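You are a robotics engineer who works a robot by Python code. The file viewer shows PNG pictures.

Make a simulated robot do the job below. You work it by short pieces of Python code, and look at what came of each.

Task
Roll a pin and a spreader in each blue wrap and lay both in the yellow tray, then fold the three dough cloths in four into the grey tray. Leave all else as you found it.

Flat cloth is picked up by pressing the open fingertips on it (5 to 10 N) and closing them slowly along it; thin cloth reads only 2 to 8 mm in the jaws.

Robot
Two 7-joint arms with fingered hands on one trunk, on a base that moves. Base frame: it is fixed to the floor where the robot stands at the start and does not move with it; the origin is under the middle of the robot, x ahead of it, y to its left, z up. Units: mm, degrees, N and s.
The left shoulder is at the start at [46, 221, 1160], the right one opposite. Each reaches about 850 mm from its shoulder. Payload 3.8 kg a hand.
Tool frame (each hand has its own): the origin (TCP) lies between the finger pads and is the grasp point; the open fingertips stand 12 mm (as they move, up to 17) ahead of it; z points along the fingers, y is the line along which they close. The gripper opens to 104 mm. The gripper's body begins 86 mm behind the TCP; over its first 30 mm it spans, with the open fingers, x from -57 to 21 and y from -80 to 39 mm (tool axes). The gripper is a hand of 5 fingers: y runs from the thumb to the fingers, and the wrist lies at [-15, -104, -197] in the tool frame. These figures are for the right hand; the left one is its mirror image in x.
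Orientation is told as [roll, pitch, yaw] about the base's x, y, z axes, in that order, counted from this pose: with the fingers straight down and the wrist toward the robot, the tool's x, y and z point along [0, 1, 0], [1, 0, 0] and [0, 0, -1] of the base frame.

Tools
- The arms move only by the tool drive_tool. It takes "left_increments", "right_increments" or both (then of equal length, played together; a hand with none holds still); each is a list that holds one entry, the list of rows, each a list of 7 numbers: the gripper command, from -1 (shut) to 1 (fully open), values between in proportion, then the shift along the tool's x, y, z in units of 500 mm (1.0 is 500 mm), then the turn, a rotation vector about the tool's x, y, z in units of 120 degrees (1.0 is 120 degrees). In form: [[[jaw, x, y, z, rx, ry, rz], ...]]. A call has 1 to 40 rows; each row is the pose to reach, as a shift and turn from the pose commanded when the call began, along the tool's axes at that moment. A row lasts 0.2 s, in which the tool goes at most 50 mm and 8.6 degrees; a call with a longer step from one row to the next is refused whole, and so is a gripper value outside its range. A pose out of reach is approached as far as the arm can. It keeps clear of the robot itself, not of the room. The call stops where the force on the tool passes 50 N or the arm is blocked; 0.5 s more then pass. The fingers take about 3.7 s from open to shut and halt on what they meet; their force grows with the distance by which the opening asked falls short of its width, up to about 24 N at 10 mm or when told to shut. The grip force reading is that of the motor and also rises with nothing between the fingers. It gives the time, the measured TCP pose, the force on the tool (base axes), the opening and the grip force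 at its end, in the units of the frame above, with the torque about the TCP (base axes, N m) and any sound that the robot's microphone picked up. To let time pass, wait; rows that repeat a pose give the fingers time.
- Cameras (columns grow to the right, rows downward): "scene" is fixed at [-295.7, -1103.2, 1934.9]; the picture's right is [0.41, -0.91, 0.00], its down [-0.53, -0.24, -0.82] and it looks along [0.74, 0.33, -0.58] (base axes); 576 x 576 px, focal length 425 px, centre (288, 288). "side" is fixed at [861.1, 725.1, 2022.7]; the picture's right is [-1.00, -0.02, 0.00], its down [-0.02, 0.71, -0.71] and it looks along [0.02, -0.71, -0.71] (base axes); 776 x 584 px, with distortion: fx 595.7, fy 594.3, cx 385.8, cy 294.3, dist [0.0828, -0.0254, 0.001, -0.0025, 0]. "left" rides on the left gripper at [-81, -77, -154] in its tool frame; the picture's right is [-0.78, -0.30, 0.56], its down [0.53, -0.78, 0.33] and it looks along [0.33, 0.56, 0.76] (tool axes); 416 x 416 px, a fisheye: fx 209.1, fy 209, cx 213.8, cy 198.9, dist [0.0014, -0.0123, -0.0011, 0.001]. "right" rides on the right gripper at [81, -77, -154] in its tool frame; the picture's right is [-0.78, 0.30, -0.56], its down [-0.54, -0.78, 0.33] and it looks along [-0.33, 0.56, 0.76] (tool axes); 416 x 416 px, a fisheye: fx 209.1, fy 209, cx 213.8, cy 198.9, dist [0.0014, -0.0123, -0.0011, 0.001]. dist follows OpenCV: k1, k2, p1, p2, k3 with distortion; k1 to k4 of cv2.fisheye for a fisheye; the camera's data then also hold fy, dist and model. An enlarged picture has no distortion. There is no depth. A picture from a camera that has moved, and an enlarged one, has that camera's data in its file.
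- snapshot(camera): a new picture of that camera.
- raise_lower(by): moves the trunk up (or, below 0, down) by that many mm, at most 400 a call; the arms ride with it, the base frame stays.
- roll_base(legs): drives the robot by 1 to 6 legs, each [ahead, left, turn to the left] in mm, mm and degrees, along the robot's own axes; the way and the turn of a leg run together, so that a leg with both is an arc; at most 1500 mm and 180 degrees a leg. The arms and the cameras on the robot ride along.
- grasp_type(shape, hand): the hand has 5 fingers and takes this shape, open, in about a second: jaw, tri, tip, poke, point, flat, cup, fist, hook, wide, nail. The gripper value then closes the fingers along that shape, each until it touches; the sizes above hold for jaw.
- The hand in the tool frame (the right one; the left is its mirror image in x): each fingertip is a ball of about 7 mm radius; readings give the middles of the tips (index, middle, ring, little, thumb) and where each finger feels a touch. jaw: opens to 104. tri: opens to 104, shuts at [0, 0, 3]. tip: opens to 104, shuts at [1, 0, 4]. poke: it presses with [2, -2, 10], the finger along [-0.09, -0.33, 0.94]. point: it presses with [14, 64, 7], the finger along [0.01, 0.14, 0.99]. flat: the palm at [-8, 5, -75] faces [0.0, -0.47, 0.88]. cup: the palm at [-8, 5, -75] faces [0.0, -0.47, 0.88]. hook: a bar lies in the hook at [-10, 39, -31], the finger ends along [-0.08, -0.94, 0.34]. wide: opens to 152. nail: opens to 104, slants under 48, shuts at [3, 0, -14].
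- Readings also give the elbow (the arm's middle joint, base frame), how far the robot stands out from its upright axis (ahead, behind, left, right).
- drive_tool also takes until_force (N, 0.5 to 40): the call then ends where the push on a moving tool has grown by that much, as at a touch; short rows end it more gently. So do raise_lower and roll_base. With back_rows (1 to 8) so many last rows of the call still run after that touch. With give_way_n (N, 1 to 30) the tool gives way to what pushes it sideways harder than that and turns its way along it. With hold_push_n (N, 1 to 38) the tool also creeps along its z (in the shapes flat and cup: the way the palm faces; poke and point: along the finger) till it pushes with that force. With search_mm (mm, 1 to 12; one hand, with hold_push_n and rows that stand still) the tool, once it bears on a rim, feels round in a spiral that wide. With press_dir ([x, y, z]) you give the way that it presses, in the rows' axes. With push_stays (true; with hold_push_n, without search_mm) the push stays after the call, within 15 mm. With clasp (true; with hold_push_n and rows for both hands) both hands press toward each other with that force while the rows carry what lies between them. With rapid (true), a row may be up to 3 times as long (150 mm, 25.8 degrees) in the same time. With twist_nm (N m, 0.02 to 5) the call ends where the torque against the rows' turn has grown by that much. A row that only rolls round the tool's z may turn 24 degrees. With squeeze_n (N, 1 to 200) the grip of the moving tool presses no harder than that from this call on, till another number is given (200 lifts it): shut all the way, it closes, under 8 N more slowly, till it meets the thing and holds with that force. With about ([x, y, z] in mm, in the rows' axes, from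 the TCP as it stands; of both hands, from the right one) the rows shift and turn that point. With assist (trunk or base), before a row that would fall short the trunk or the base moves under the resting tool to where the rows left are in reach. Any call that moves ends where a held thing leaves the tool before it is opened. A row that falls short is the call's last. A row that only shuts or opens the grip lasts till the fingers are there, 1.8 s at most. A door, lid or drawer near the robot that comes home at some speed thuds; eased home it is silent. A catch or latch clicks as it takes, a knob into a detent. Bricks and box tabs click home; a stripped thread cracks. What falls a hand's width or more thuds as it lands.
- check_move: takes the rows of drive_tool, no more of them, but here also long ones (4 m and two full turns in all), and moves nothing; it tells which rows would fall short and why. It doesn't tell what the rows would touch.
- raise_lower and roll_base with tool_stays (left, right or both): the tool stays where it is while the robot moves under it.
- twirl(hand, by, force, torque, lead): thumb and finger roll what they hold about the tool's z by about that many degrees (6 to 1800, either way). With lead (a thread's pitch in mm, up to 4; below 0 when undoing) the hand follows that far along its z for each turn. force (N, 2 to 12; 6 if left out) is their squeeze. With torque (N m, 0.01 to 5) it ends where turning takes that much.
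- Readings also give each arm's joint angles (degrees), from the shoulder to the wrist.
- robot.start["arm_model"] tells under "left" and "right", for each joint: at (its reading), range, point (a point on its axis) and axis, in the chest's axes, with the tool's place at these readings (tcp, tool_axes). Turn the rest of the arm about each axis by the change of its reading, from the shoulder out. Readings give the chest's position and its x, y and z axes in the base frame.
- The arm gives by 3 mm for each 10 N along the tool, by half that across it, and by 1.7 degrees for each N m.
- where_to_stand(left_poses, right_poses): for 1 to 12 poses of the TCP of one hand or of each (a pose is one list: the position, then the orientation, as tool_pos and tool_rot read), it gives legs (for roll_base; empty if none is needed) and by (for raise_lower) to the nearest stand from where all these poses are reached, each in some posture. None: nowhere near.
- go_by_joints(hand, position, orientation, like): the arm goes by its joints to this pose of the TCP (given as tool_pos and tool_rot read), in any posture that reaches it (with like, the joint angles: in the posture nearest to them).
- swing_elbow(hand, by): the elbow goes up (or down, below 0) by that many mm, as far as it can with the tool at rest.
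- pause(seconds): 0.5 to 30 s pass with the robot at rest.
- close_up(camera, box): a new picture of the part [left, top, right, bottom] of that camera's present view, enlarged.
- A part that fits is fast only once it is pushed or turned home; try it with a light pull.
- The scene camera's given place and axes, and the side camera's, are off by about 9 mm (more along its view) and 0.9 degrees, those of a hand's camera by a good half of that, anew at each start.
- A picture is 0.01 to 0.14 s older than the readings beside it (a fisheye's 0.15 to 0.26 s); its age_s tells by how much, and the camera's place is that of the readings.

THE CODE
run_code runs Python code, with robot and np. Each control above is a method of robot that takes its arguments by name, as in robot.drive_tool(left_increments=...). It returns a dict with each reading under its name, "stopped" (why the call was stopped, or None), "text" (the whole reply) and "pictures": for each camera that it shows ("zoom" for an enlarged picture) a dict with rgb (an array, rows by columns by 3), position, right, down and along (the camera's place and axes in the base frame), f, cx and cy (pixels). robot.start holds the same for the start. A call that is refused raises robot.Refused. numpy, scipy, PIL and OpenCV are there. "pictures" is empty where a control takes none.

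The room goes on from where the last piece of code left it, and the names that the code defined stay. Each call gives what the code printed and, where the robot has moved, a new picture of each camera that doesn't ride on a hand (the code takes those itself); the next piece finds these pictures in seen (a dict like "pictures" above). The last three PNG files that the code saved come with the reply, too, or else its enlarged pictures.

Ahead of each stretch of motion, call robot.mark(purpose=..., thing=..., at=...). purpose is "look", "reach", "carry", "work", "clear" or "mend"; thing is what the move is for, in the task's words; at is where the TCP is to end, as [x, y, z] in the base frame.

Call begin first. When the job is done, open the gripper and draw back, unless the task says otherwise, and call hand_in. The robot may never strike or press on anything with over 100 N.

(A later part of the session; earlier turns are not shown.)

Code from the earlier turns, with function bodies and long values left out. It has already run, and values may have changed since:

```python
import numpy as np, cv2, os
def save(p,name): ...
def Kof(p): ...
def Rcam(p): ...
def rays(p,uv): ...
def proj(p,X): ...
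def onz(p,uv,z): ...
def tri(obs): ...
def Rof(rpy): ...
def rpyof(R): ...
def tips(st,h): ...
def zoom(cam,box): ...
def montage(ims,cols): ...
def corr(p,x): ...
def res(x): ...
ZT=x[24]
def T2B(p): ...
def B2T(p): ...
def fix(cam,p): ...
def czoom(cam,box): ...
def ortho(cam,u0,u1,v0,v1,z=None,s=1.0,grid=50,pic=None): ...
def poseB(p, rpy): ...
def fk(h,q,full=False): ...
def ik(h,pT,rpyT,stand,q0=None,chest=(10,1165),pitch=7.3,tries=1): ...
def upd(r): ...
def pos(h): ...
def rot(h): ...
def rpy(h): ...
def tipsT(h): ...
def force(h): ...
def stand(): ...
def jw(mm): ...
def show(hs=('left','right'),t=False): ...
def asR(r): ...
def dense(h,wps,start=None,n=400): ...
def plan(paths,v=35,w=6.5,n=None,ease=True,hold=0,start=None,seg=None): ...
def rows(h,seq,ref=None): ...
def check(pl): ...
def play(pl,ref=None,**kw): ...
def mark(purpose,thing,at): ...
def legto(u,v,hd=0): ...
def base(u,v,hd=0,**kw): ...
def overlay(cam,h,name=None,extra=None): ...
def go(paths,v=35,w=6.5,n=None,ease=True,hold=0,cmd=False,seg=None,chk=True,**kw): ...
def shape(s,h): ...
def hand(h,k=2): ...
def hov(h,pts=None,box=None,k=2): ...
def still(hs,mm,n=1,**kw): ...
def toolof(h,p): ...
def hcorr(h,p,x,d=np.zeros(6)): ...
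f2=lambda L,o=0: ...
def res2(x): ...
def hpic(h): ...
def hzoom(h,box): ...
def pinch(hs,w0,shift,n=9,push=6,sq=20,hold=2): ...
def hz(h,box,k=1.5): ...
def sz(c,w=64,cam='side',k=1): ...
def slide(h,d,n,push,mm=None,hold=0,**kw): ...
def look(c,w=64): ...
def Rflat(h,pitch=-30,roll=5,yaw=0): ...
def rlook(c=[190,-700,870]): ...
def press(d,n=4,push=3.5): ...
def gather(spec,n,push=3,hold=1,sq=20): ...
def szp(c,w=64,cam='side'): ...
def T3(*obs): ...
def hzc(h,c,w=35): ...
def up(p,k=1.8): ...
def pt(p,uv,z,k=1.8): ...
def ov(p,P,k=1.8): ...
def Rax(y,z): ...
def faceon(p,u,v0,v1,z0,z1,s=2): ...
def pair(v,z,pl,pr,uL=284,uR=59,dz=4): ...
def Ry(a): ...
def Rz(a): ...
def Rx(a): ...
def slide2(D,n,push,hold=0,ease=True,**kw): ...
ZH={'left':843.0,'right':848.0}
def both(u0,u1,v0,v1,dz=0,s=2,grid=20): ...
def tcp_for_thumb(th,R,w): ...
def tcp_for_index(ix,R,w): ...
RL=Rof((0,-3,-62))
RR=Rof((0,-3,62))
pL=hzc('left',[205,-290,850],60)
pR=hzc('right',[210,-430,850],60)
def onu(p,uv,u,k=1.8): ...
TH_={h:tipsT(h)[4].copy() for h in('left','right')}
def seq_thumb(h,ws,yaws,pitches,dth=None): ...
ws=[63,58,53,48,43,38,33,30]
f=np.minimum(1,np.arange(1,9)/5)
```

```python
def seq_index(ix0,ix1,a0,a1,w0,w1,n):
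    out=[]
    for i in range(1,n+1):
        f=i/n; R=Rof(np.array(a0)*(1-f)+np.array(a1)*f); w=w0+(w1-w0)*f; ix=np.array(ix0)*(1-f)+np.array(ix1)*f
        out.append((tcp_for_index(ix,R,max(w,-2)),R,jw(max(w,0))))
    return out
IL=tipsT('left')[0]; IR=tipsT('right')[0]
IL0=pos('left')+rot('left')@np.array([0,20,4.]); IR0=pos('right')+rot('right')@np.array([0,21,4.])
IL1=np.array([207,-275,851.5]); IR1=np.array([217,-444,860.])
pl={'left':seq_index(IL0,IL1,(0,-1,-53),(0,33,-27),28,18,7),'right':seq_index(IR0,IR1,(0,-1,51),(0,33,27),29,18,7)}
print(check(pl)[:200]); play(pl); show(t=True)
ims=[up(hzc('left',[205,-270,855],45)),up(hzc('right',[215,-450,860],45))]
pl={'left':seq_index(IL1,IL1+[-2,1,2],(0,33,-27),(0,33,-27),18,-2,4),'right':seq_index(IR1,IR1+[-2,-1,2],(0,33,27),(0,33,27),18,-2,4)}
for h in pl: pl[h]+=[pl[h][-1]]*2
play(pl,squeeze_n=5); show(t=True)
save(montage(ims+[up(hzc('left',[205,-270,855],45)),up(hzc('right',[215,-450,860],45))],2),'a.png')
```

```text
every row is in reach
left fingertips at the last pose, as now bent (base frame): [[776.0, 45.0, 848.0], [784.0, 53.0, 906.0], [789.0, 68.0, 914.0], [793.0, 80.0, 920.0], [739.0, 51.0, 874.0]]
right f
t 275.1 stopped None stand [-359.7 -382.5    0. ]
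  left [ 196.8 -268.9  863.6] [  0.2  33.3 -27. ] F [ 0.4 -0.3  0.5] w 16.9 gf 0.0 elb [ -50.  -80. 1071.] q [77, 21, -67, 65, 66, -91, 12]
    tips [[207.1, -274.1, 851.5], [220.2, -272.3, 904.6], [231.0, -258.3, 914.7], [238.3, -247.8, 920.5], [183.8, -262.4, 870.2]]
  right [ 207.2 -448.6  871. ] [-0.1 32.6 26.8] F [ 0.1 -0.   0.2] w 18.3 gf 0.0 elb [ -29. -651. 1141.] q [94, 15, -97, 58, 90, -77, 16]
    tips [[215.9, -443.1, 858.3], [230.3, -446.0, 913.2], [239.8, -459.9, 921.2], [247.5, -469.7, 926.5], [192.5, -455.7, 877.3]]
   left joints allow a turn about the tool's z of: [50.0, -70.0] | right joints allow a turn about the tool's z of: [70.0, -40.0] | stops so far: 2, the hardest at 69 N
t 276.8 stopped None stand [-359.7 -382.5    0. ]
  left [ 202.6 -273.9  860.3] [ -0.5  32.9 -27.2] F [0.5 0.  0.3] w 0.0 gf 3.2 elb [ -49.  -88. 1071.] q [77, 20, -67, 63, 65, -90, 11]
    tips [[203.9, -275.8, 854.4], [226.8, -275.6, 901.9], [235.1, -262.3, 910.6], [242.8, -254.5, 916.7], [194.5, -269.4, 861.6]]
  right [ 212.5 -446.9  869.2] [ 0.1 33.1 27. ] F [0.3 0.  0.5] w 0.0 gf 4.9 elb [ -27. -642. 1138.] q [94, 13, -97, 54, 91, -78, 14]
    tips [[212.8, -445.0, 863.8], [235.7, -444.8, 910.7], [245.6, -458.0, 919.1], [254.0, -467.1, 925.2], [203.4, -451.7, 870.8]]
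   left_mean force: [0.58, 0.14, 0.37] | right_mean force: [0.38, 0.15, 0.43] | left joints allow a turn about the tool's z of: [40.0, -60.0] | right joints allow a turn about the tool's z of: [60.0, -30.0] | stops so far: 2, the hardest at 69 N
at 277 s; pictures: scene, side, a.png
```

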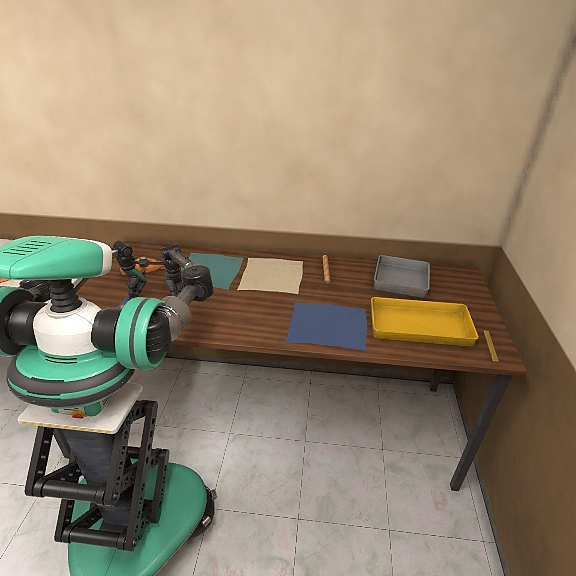

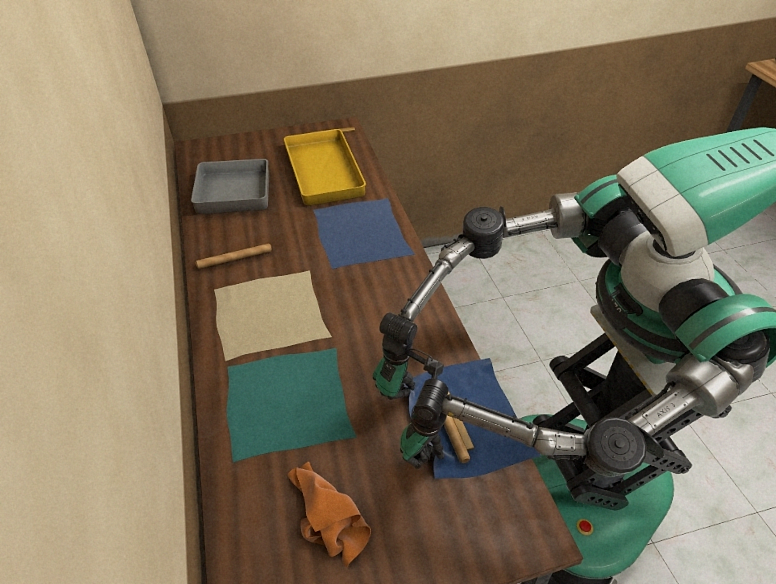

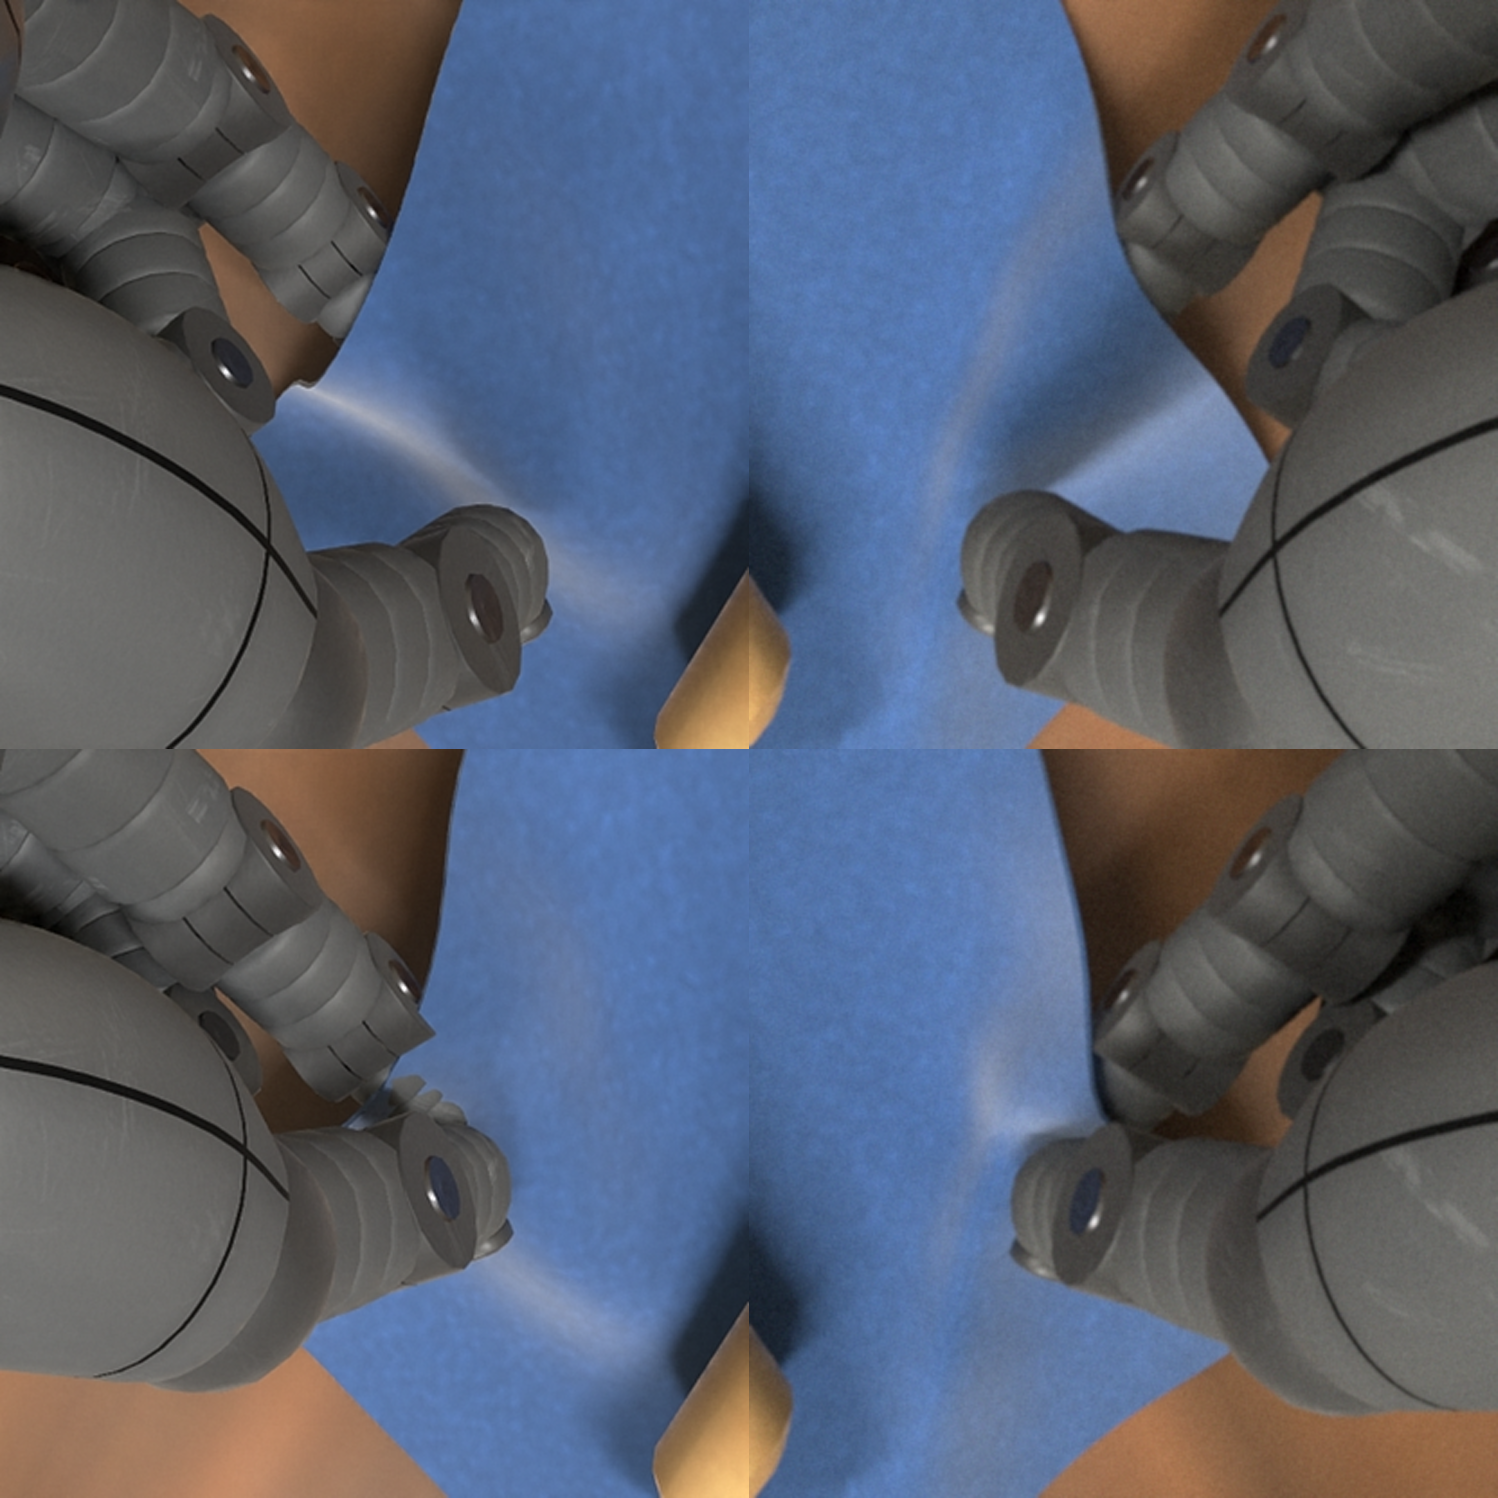

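```python
def tcp_for_pinch(p,R): return np.array(p,float)-R@np.array([0,-1,3.5])
def wp(h,u,v,hh,a,w=0,du=None):
    R=asR(a); du=(7 if h=='right' else 0) if du is None else du
    return (tcp_for_pinch((u+du,v,ZH[h]+hh),R),R,w)
prof=[(190,36,15),(164,50,-10),(139,44,-30),(123,31,-45),(116,24,-50)]
sp=[2,4,5,5,5]
mark('work','blue wrap (first turn over pin and spreader)',(116,-360,867))
go({'left':[wp('left',u,-272+s,hh,(0,p,-25)) for (u,hh,p),s in zip(prof,sp)],'right':[wp('right',u,-448-s,hh+1,(0,p,25)) for (u,hh,p),s in zip(prof,sp)]},v=12,w=6); show(t=True)
save(montage([up(hzc('left',[125,-290,860],60)),up(hzc('right',[130,-430,860],60)),sz([140,-360,850],80)],2),'a.png')
```

```text
t 281.1 stopped None stand [-359.7 -382.5    0. ]
  left [ 112.9 -266.2  870.1] [  0.3 -50.4 -25.6] F [-1.7 -0.7  1. ] w 0.0 gf 5.4 elb [-315.   63.  970.] q [1, 53, -33, 125, -59, -21, 98]
    tips [[116.8, -270.5, 869.9], [74.4, -239.4, 904.8], [75.8, -221.4, 906.6], [76.1, -208.8, 909.3], [111.1, -263.8, 861.5]]
  right [ 119.9 -454.3  876.5] [ -0.1 -49.8  25.1] F [0.  0.7 0.1] w 0.0 gf 4.8 elb [-188. -842. 1049.] q [58, 60, -95, 124, -53, -48, 113]
    tips [[123.3, -448.5, 876.8], [82.7, -482.1, 911.2], [83.1, -498.7, 913.3], [83.7, -510.9, 916.5], [118.9, -457.6, 866.7]]
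   left joints allow a turn about the tool's z of: [280.0, -110.0] | right joints allow a turn about the tool's z of: [150.0, -90.0] | stops so far: 2, the hardest at 69 N
at 281 s; pictures: scene, side, a.png
```

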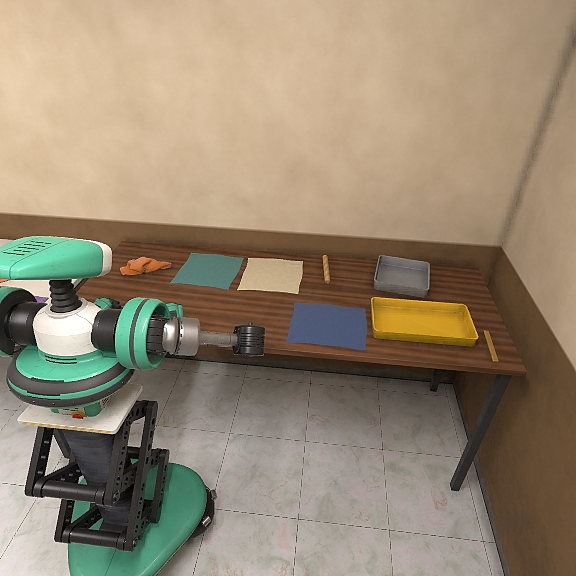

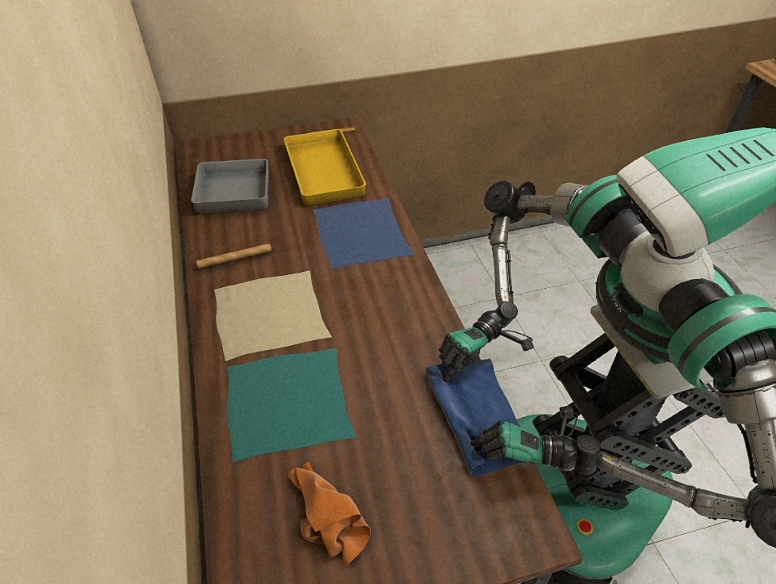

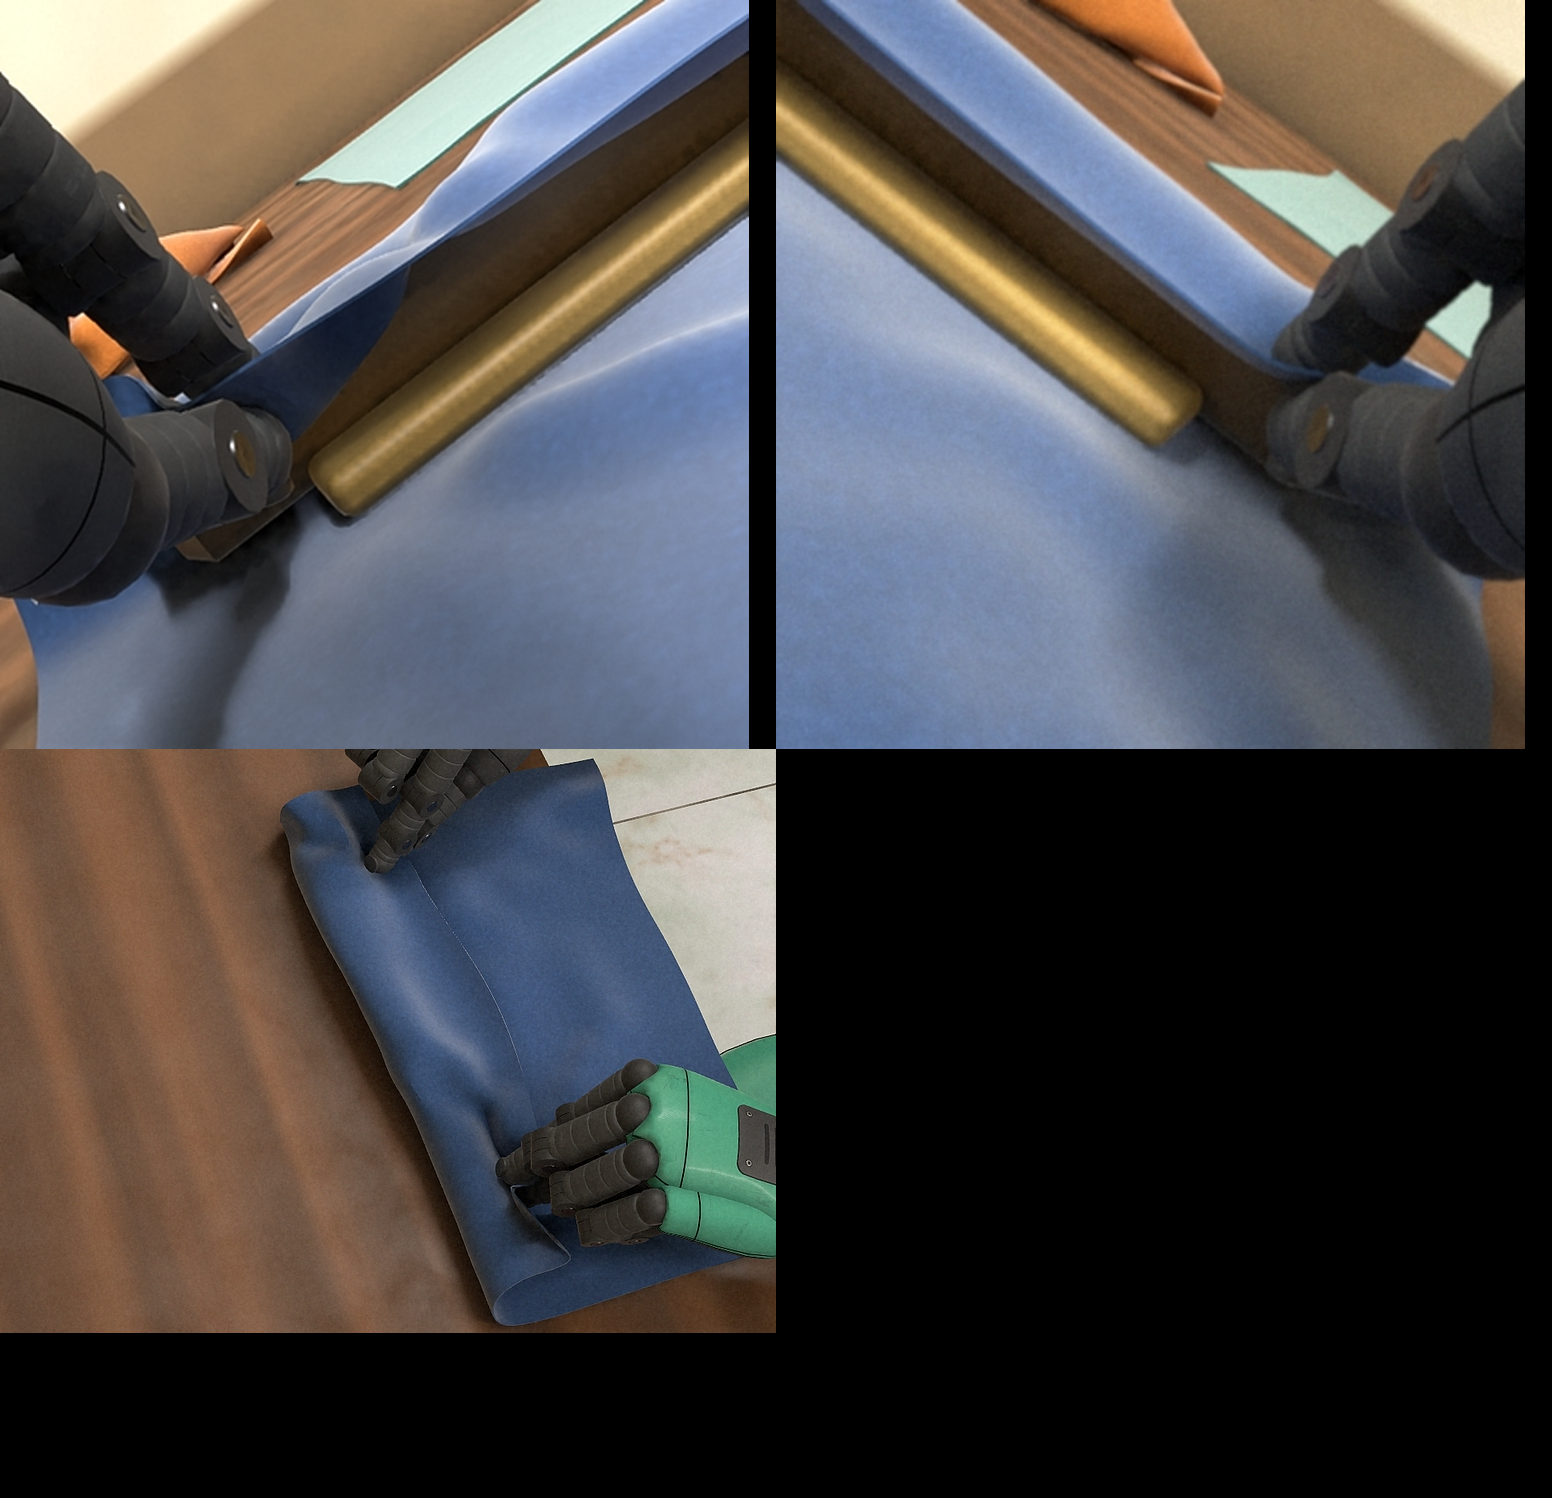

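```python
mark('clear','blue wrap (first turn)',(70,-255,880))
go({'left':[wp('left',110,-266,24,(0,-50,-25),18)],'right':[wp('right',110,-454,25,(0,-50,25),18)]},n=4,ease=False)
go({'left':[wp('left',85,-258,27,(0,-50,-28),22),wp('left',40,-240,36,(0,-47,-38),28)],'right':[wp('right',85,-462,28,(0,-50,28),22),wp('right',40,-478,37,(0,-47,38),28)]},v=16); show()
save(montage([up(hzc('left',[60,-280,850],80)),up(hzc('right',[60,-440,850],80)),sz([100,-360,850],80),ortho('side',-60,260,-560,-170,z=ZT+2,s=2,grid=50)],2),'a.png')
```

```text
t 284.2 stopped None stand [-359.7 -382.5    0. ]
  left [  38.6 -238.5  882.8] [  0.2 -46.7 -38. ] F [-1.3 -0.7 -1.1] w 26.4 gf 0.0 elb [-420.   42.  974.] q [-30, 44, 2, 134, -82, 11, 116]
  right [  45.3 -478.8  887.8] [ -0.  -47.3  37.9] F [0.1 0.6 0. ] w 27.7 gf 0.0 elb [-251. -882. 1098.] q [56, 78, -96, 135, -70, -33, 127]
   left joints allow a turn about the tool's z of: [230.0, -50.0] | right joints allow a turn about the tool's z of: [140.0, -30.0] | stops so far: 2, the hardest at 69 N
at 284 s; pictures: scene, side, a.png
```

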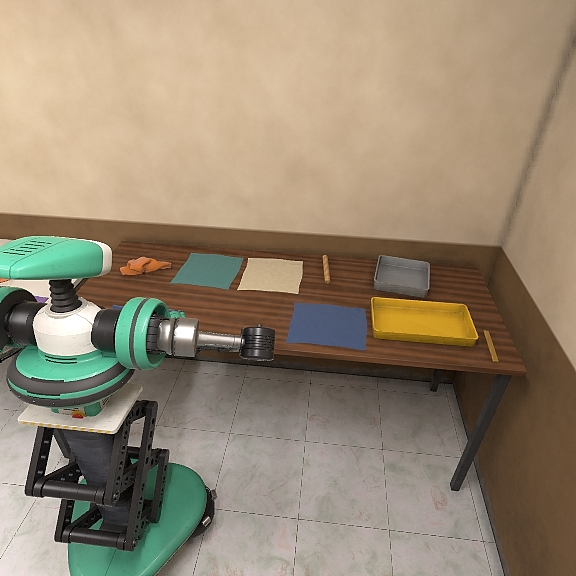

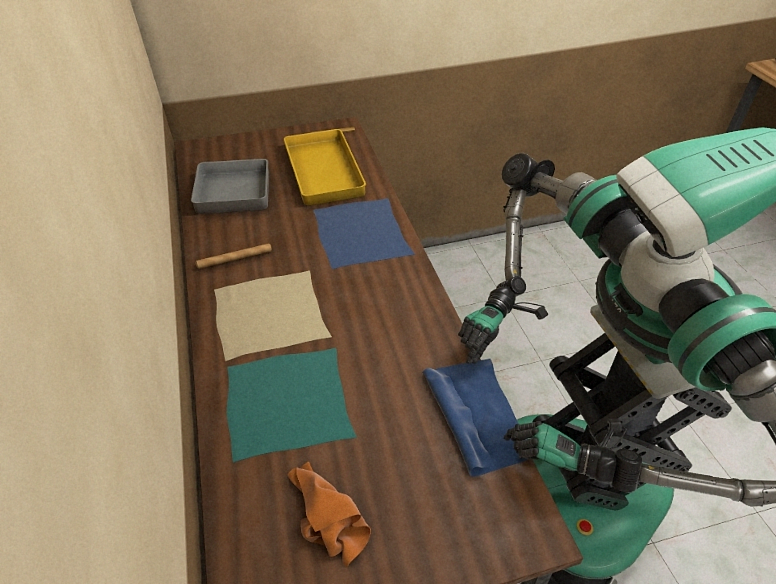

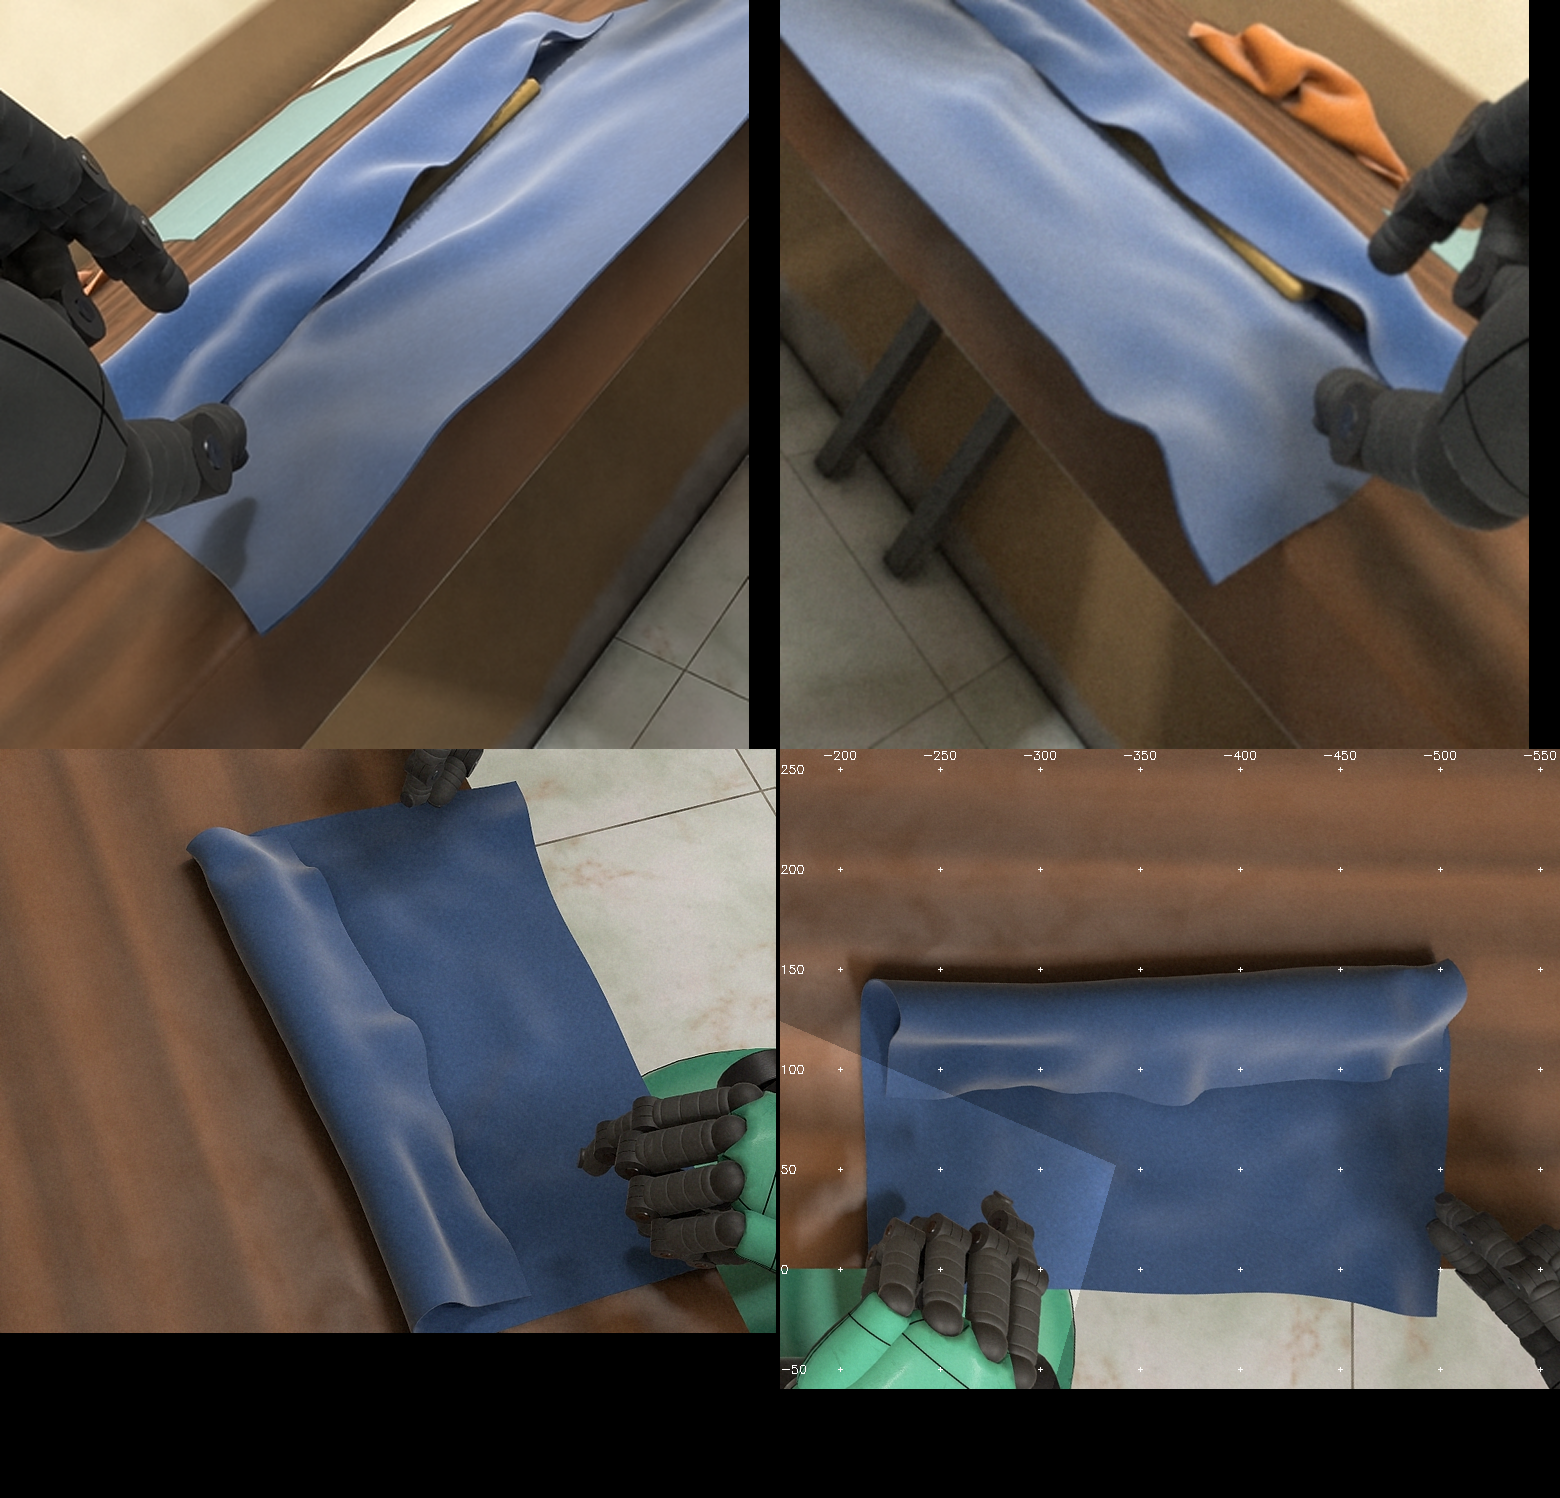

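```python
pL=hzc('left',[60,-280,850],80); pR=hzc('right',[60,-440,850],80)
for u in(-20,-24): print('L',onu(pL,(262,633),u),onu(pL,(350,545),u),onu(pL,(440,425),u+8))
for u in(-14,-18): print('R',onu(pR,(435,585),u),onu(pR,(380,440),u+4),onu(pR,(325,410),u+6))
save(montage(both(-60,60,-560,-170,s=2),1),'a.png')
def scoop(h,u,v,hh,yaw,pitch=-45,w=30):
    R=Rof((0,pitch,yaw)); p=np.array([u,v,ZH[h]+hh],float); d=R[:,2].copy(); d[2]=0; d/=np.linalg.norm(d)
    return R,p,d
RL,pl_,dl=scoop('left',-12,-228,2,-42); RR,pr_,dr=scoop('right',-6,-482,2,42)
A={'left':[(tcp_for_pinch(pl_-20*dl+[0,0,34],RL),RL,30),(tcp_for_pinch(pl_-22*dl+[0,0,6],RL),RL,30),(tcp_for_pinch(pl_,RL),RL,30)],
   'right':[(tcp_for_pinch(pr_-20*dr+[0,0,34],RR),RR,30),(tcp_for_pinch(pr_-22*dr+[0,0,6],RR),RR,30),(tcp_for_pinch(pr_,RR),RR,30)]}
print(check(plan(A)))
```

```text
L [ -20. -208.  854.] [ -20. -228.  853.] [ -12. -259.  851.]
L [ -24. -207.  856.] [ -24. -227.  855.] [ -16. -257.  853.]
R [ -14. -497.  849.] [ -10. -473.  857.] [  -8. -459.  852.]
R [ -18. -498.  852.] [ -14. -474.  860.] [ -12. -461.  854.]
every row is in reach
left fingertips at the last pose, as now bent (base frame): [[562.0, 19.0, 859.0], [518.0, 49.0, 879.0], [518.0, 68.0, 882.0], [518.0, 81.0, 886.0], [535.0, 32.0, 830.0]]
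right fingertips at the last pose, as now bent (base frame): [[637.0, -202.0, 865.0], [618.0, -252.0, 884.0], [627.0, -268.0, 888.0], [634.0, -278.0, 891.0], [621.0, -228.0, 836.0]]
at 284 s; pictures: scene, side, a.png
```

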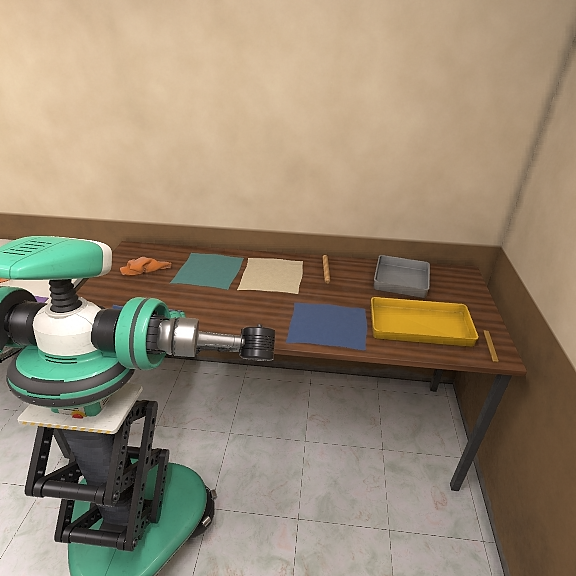

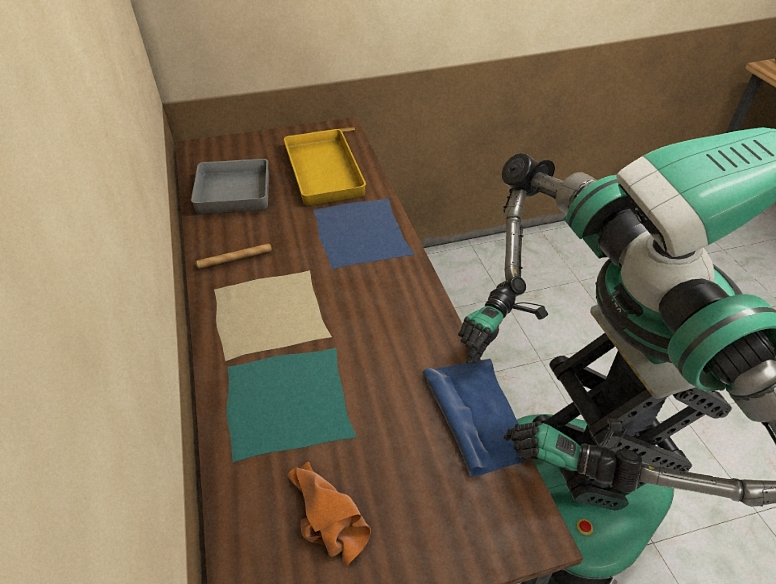

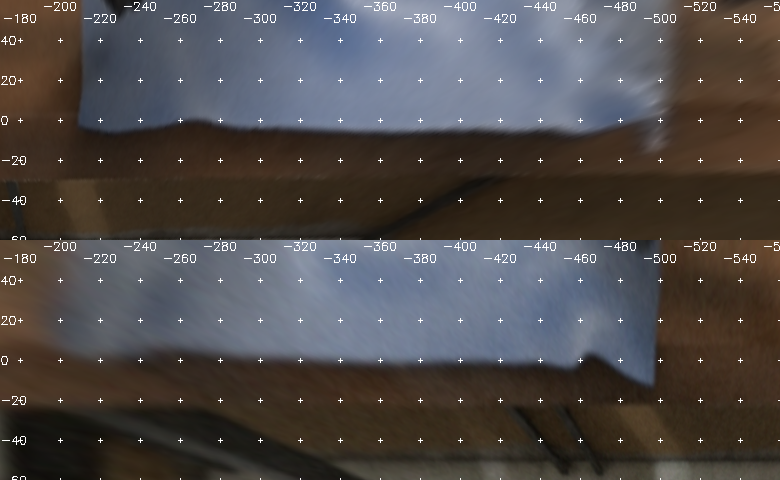

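```python
RL,pl_,dl=scoop('left',-10,-225,8,-42); RR,pr_,dr=scoop('right',-4,-481,7,42)
mark('reach','blue wrap (near corners)',tcp_for_pinch(pl_,RL))
A={'left':[(tcp_for_pinch(pl_-16*dl+[0,0,28],RL),RL,30),(tcp_for_pinch(pl_-20*dl+[0,0,3],RL),RL,30),(tcp_for_pinch(pl_+[0,0,-1],RL),RL,28)],
   'right':[(tcp_for_pinch(pr_-16*dr+[0,0,28],RR),RR,30),(tcp_for_pinch(pr_-20*dr+[0,0,3],RR),RR,30),(tcp_for_pinch(pr_+[0,0,-1],RR),RR,28)]}
go(A,v=14); show(t=True)
save(montage([up(hzc('left',pos('left'),45)),up(hzc('right',pos('right'),45)),sz([0,-225,850],48),sz([0,-490,850],48)],2),'a.png')
```

```text
t 286.7 stopped None stand [-359.7 -382.5    0. ]
  left [ -10.7 -224.2  852.1] [ -0.1 -45.2 -42.2] F [-0.7 -0.4 -1.1] w 27.5 gf 0.0 elb [-478.   -3.  970.] q [-40, 32, 10, 133, -69, 28, 95]
    tips [[2.6, -235.8, 864.4], [-31.9, -194.6, 882.7], [-26.3, -176.1, 885.6], [-23.2, -162.8, 889.6], [-20.6, -215.4, 834.1]]
  right [  -5.2 -482.6  857.3] [  0.  -45.4  41.7] F [ 0.1  0.3 -0.2] w 29.0 gf 0.1 elb [-270. -887. 1101.] q [50, 81, -98, 136, -84, -34, 133]
    tips [[7.6, -469.8, 869.3], [-25.0, -513.0, 887.5], [-22.6, -530.7, 892.1], [-17.7, -542.8, 895.4], [-14.9, -491.3, 840.2]]
   left joints allow a turn about the tool's z of: [190.0, -50.0] | right joints allow a turn about the tool's z of: [50.0, -40.0] | stops so far: 2, the hardest at 69 N
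at 287 s; pictures: scene, side, a.png
```

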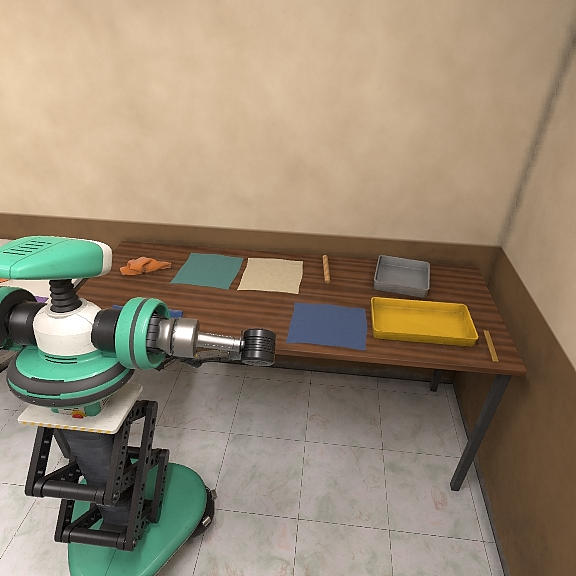

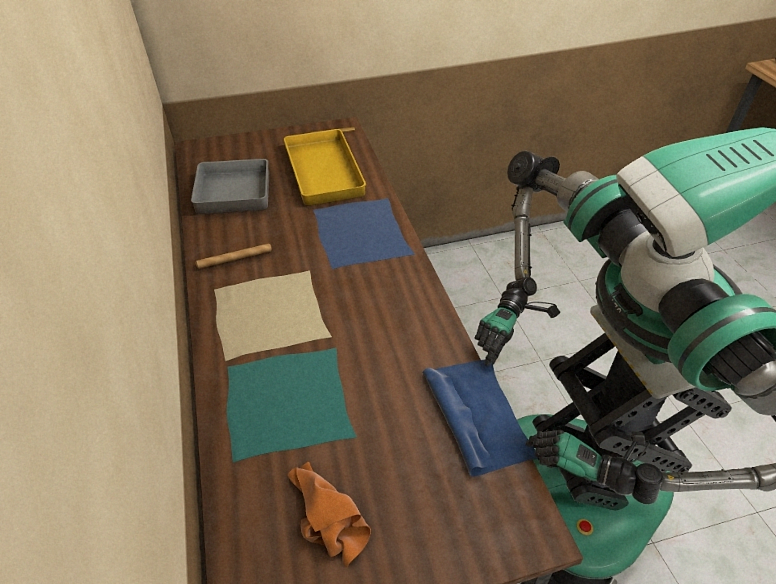

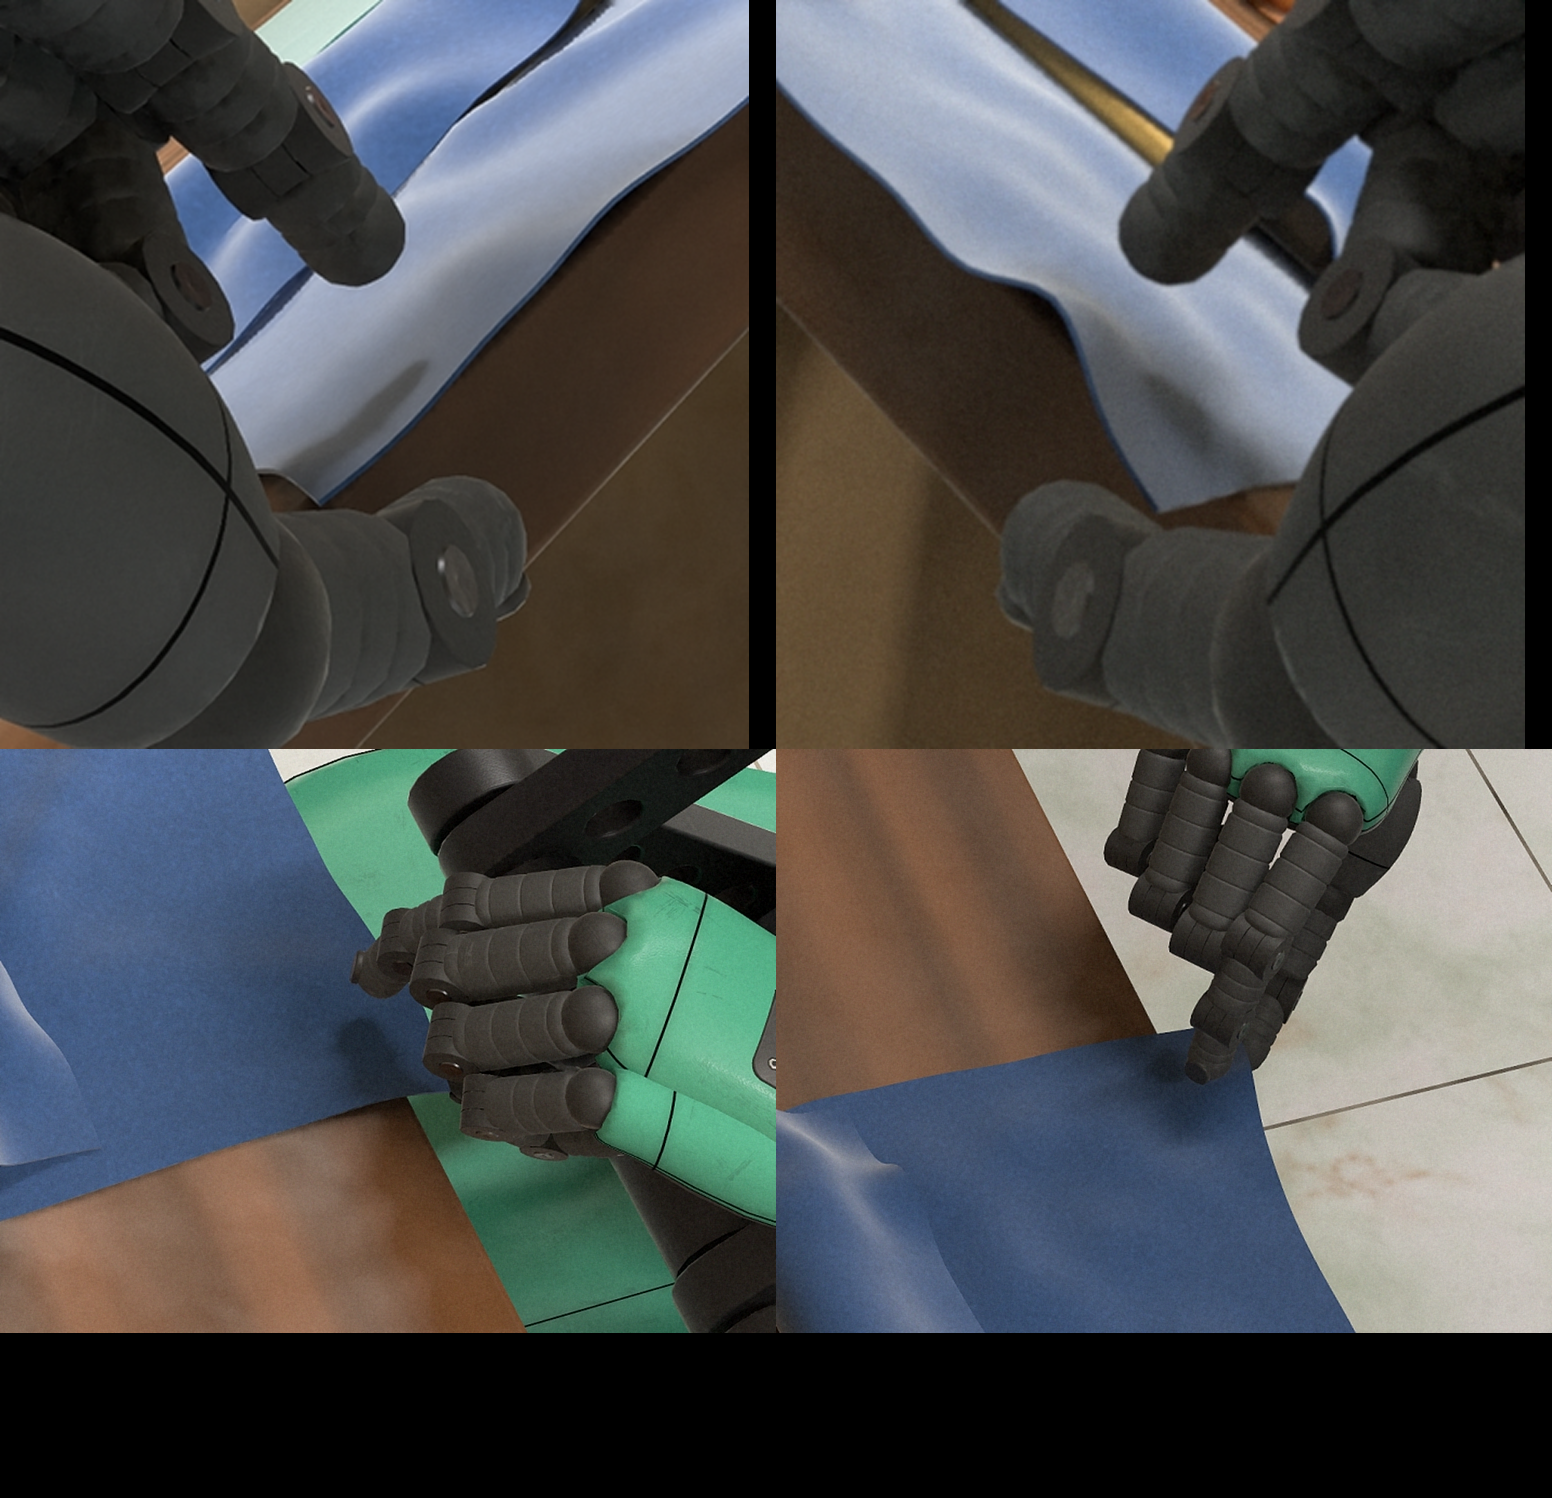

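```python
go({'left':[(pos('left')+[3.5,-1,1.5],None,0)],'right':[(pos('right')+[2.5,0,1.5],None,0)]},n=6,ease=False,hold=2,squeeze_n=5); show()
ims=[up(hzc('left',pos('left'),45)),up(hzc('right',pos('right'),45))]
mark('work','blue wrap (second turn)',(165,-355,862))
go({'left':[wp('left',3,-226,38,(0,-36,-42))],'right':[wp('right',2,-481,38,(0,-36,42))]},v=12); show()
save(montage(ims+[up(hzc('left',pos('left'),60)),up(hzc('right',pos('right'),60))],2),'a.png')
```

```text
t 289.8 stopped stopped in row 5 (left hand): the held thing left the tool; the commanded pose is now the measured one stand [-359.7 -382.5    0. ]
  left [  -9.2 -224.9  854. ] [ -0.1 -45.2 -42.2] F [-0.9 -0.8 -0.7] w 7.0 gf 5.1 elb [-475.   -1.  970.] q [-39, 32, 10, 133, -69, 28, 95]
  right [  -3.5 -482.4  858.3] [ -0.1 -45.4  41.8] F [-0.   0.5 -0.1] w 6.8 gf 5.2 elb [-269. -887. 1102.] q [50, 81, -98, 136, -84, -33, 133]
   left joints allow a turn about the tool's z of: [190.0, -50.0] | right joints allow a turn about the tool's z of: [50.0, -40.0] | stops so far: 2, the hardest at 69 N | stopped in row 5 (left hand): the held thing left the tool; the commanded pose is now the measured one
t 291.9 stopped None stand [-359.7 -382.5    0. ]
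  left [   2.6 -225.2  884.7] [  0.3 -36.2 -42.3] F [-0.9 -0.6 -0.7] w 0.0 gf 4.6 elb [-416.   86. 1036.] q [-42, 57, 14, 141, -102, 13, 146]
  right [   7.4 -481.9  890.2] [  0.3 -36.   41.8] F [-0.   0.3 -0.3] w 3.7 gf 4.7 elb [-275. -891. 1123.] q [59, 85, -94, 143, -44, -23, 104]
   left joints allow a turn about the tool's z of: [0.0, -10.0] | right joints allow a turn about the tool's z of: [0.0, -20.0] | stops so far: 2, the hardest at 69 N
at 292 s; pictures: scene, side, a.png
```

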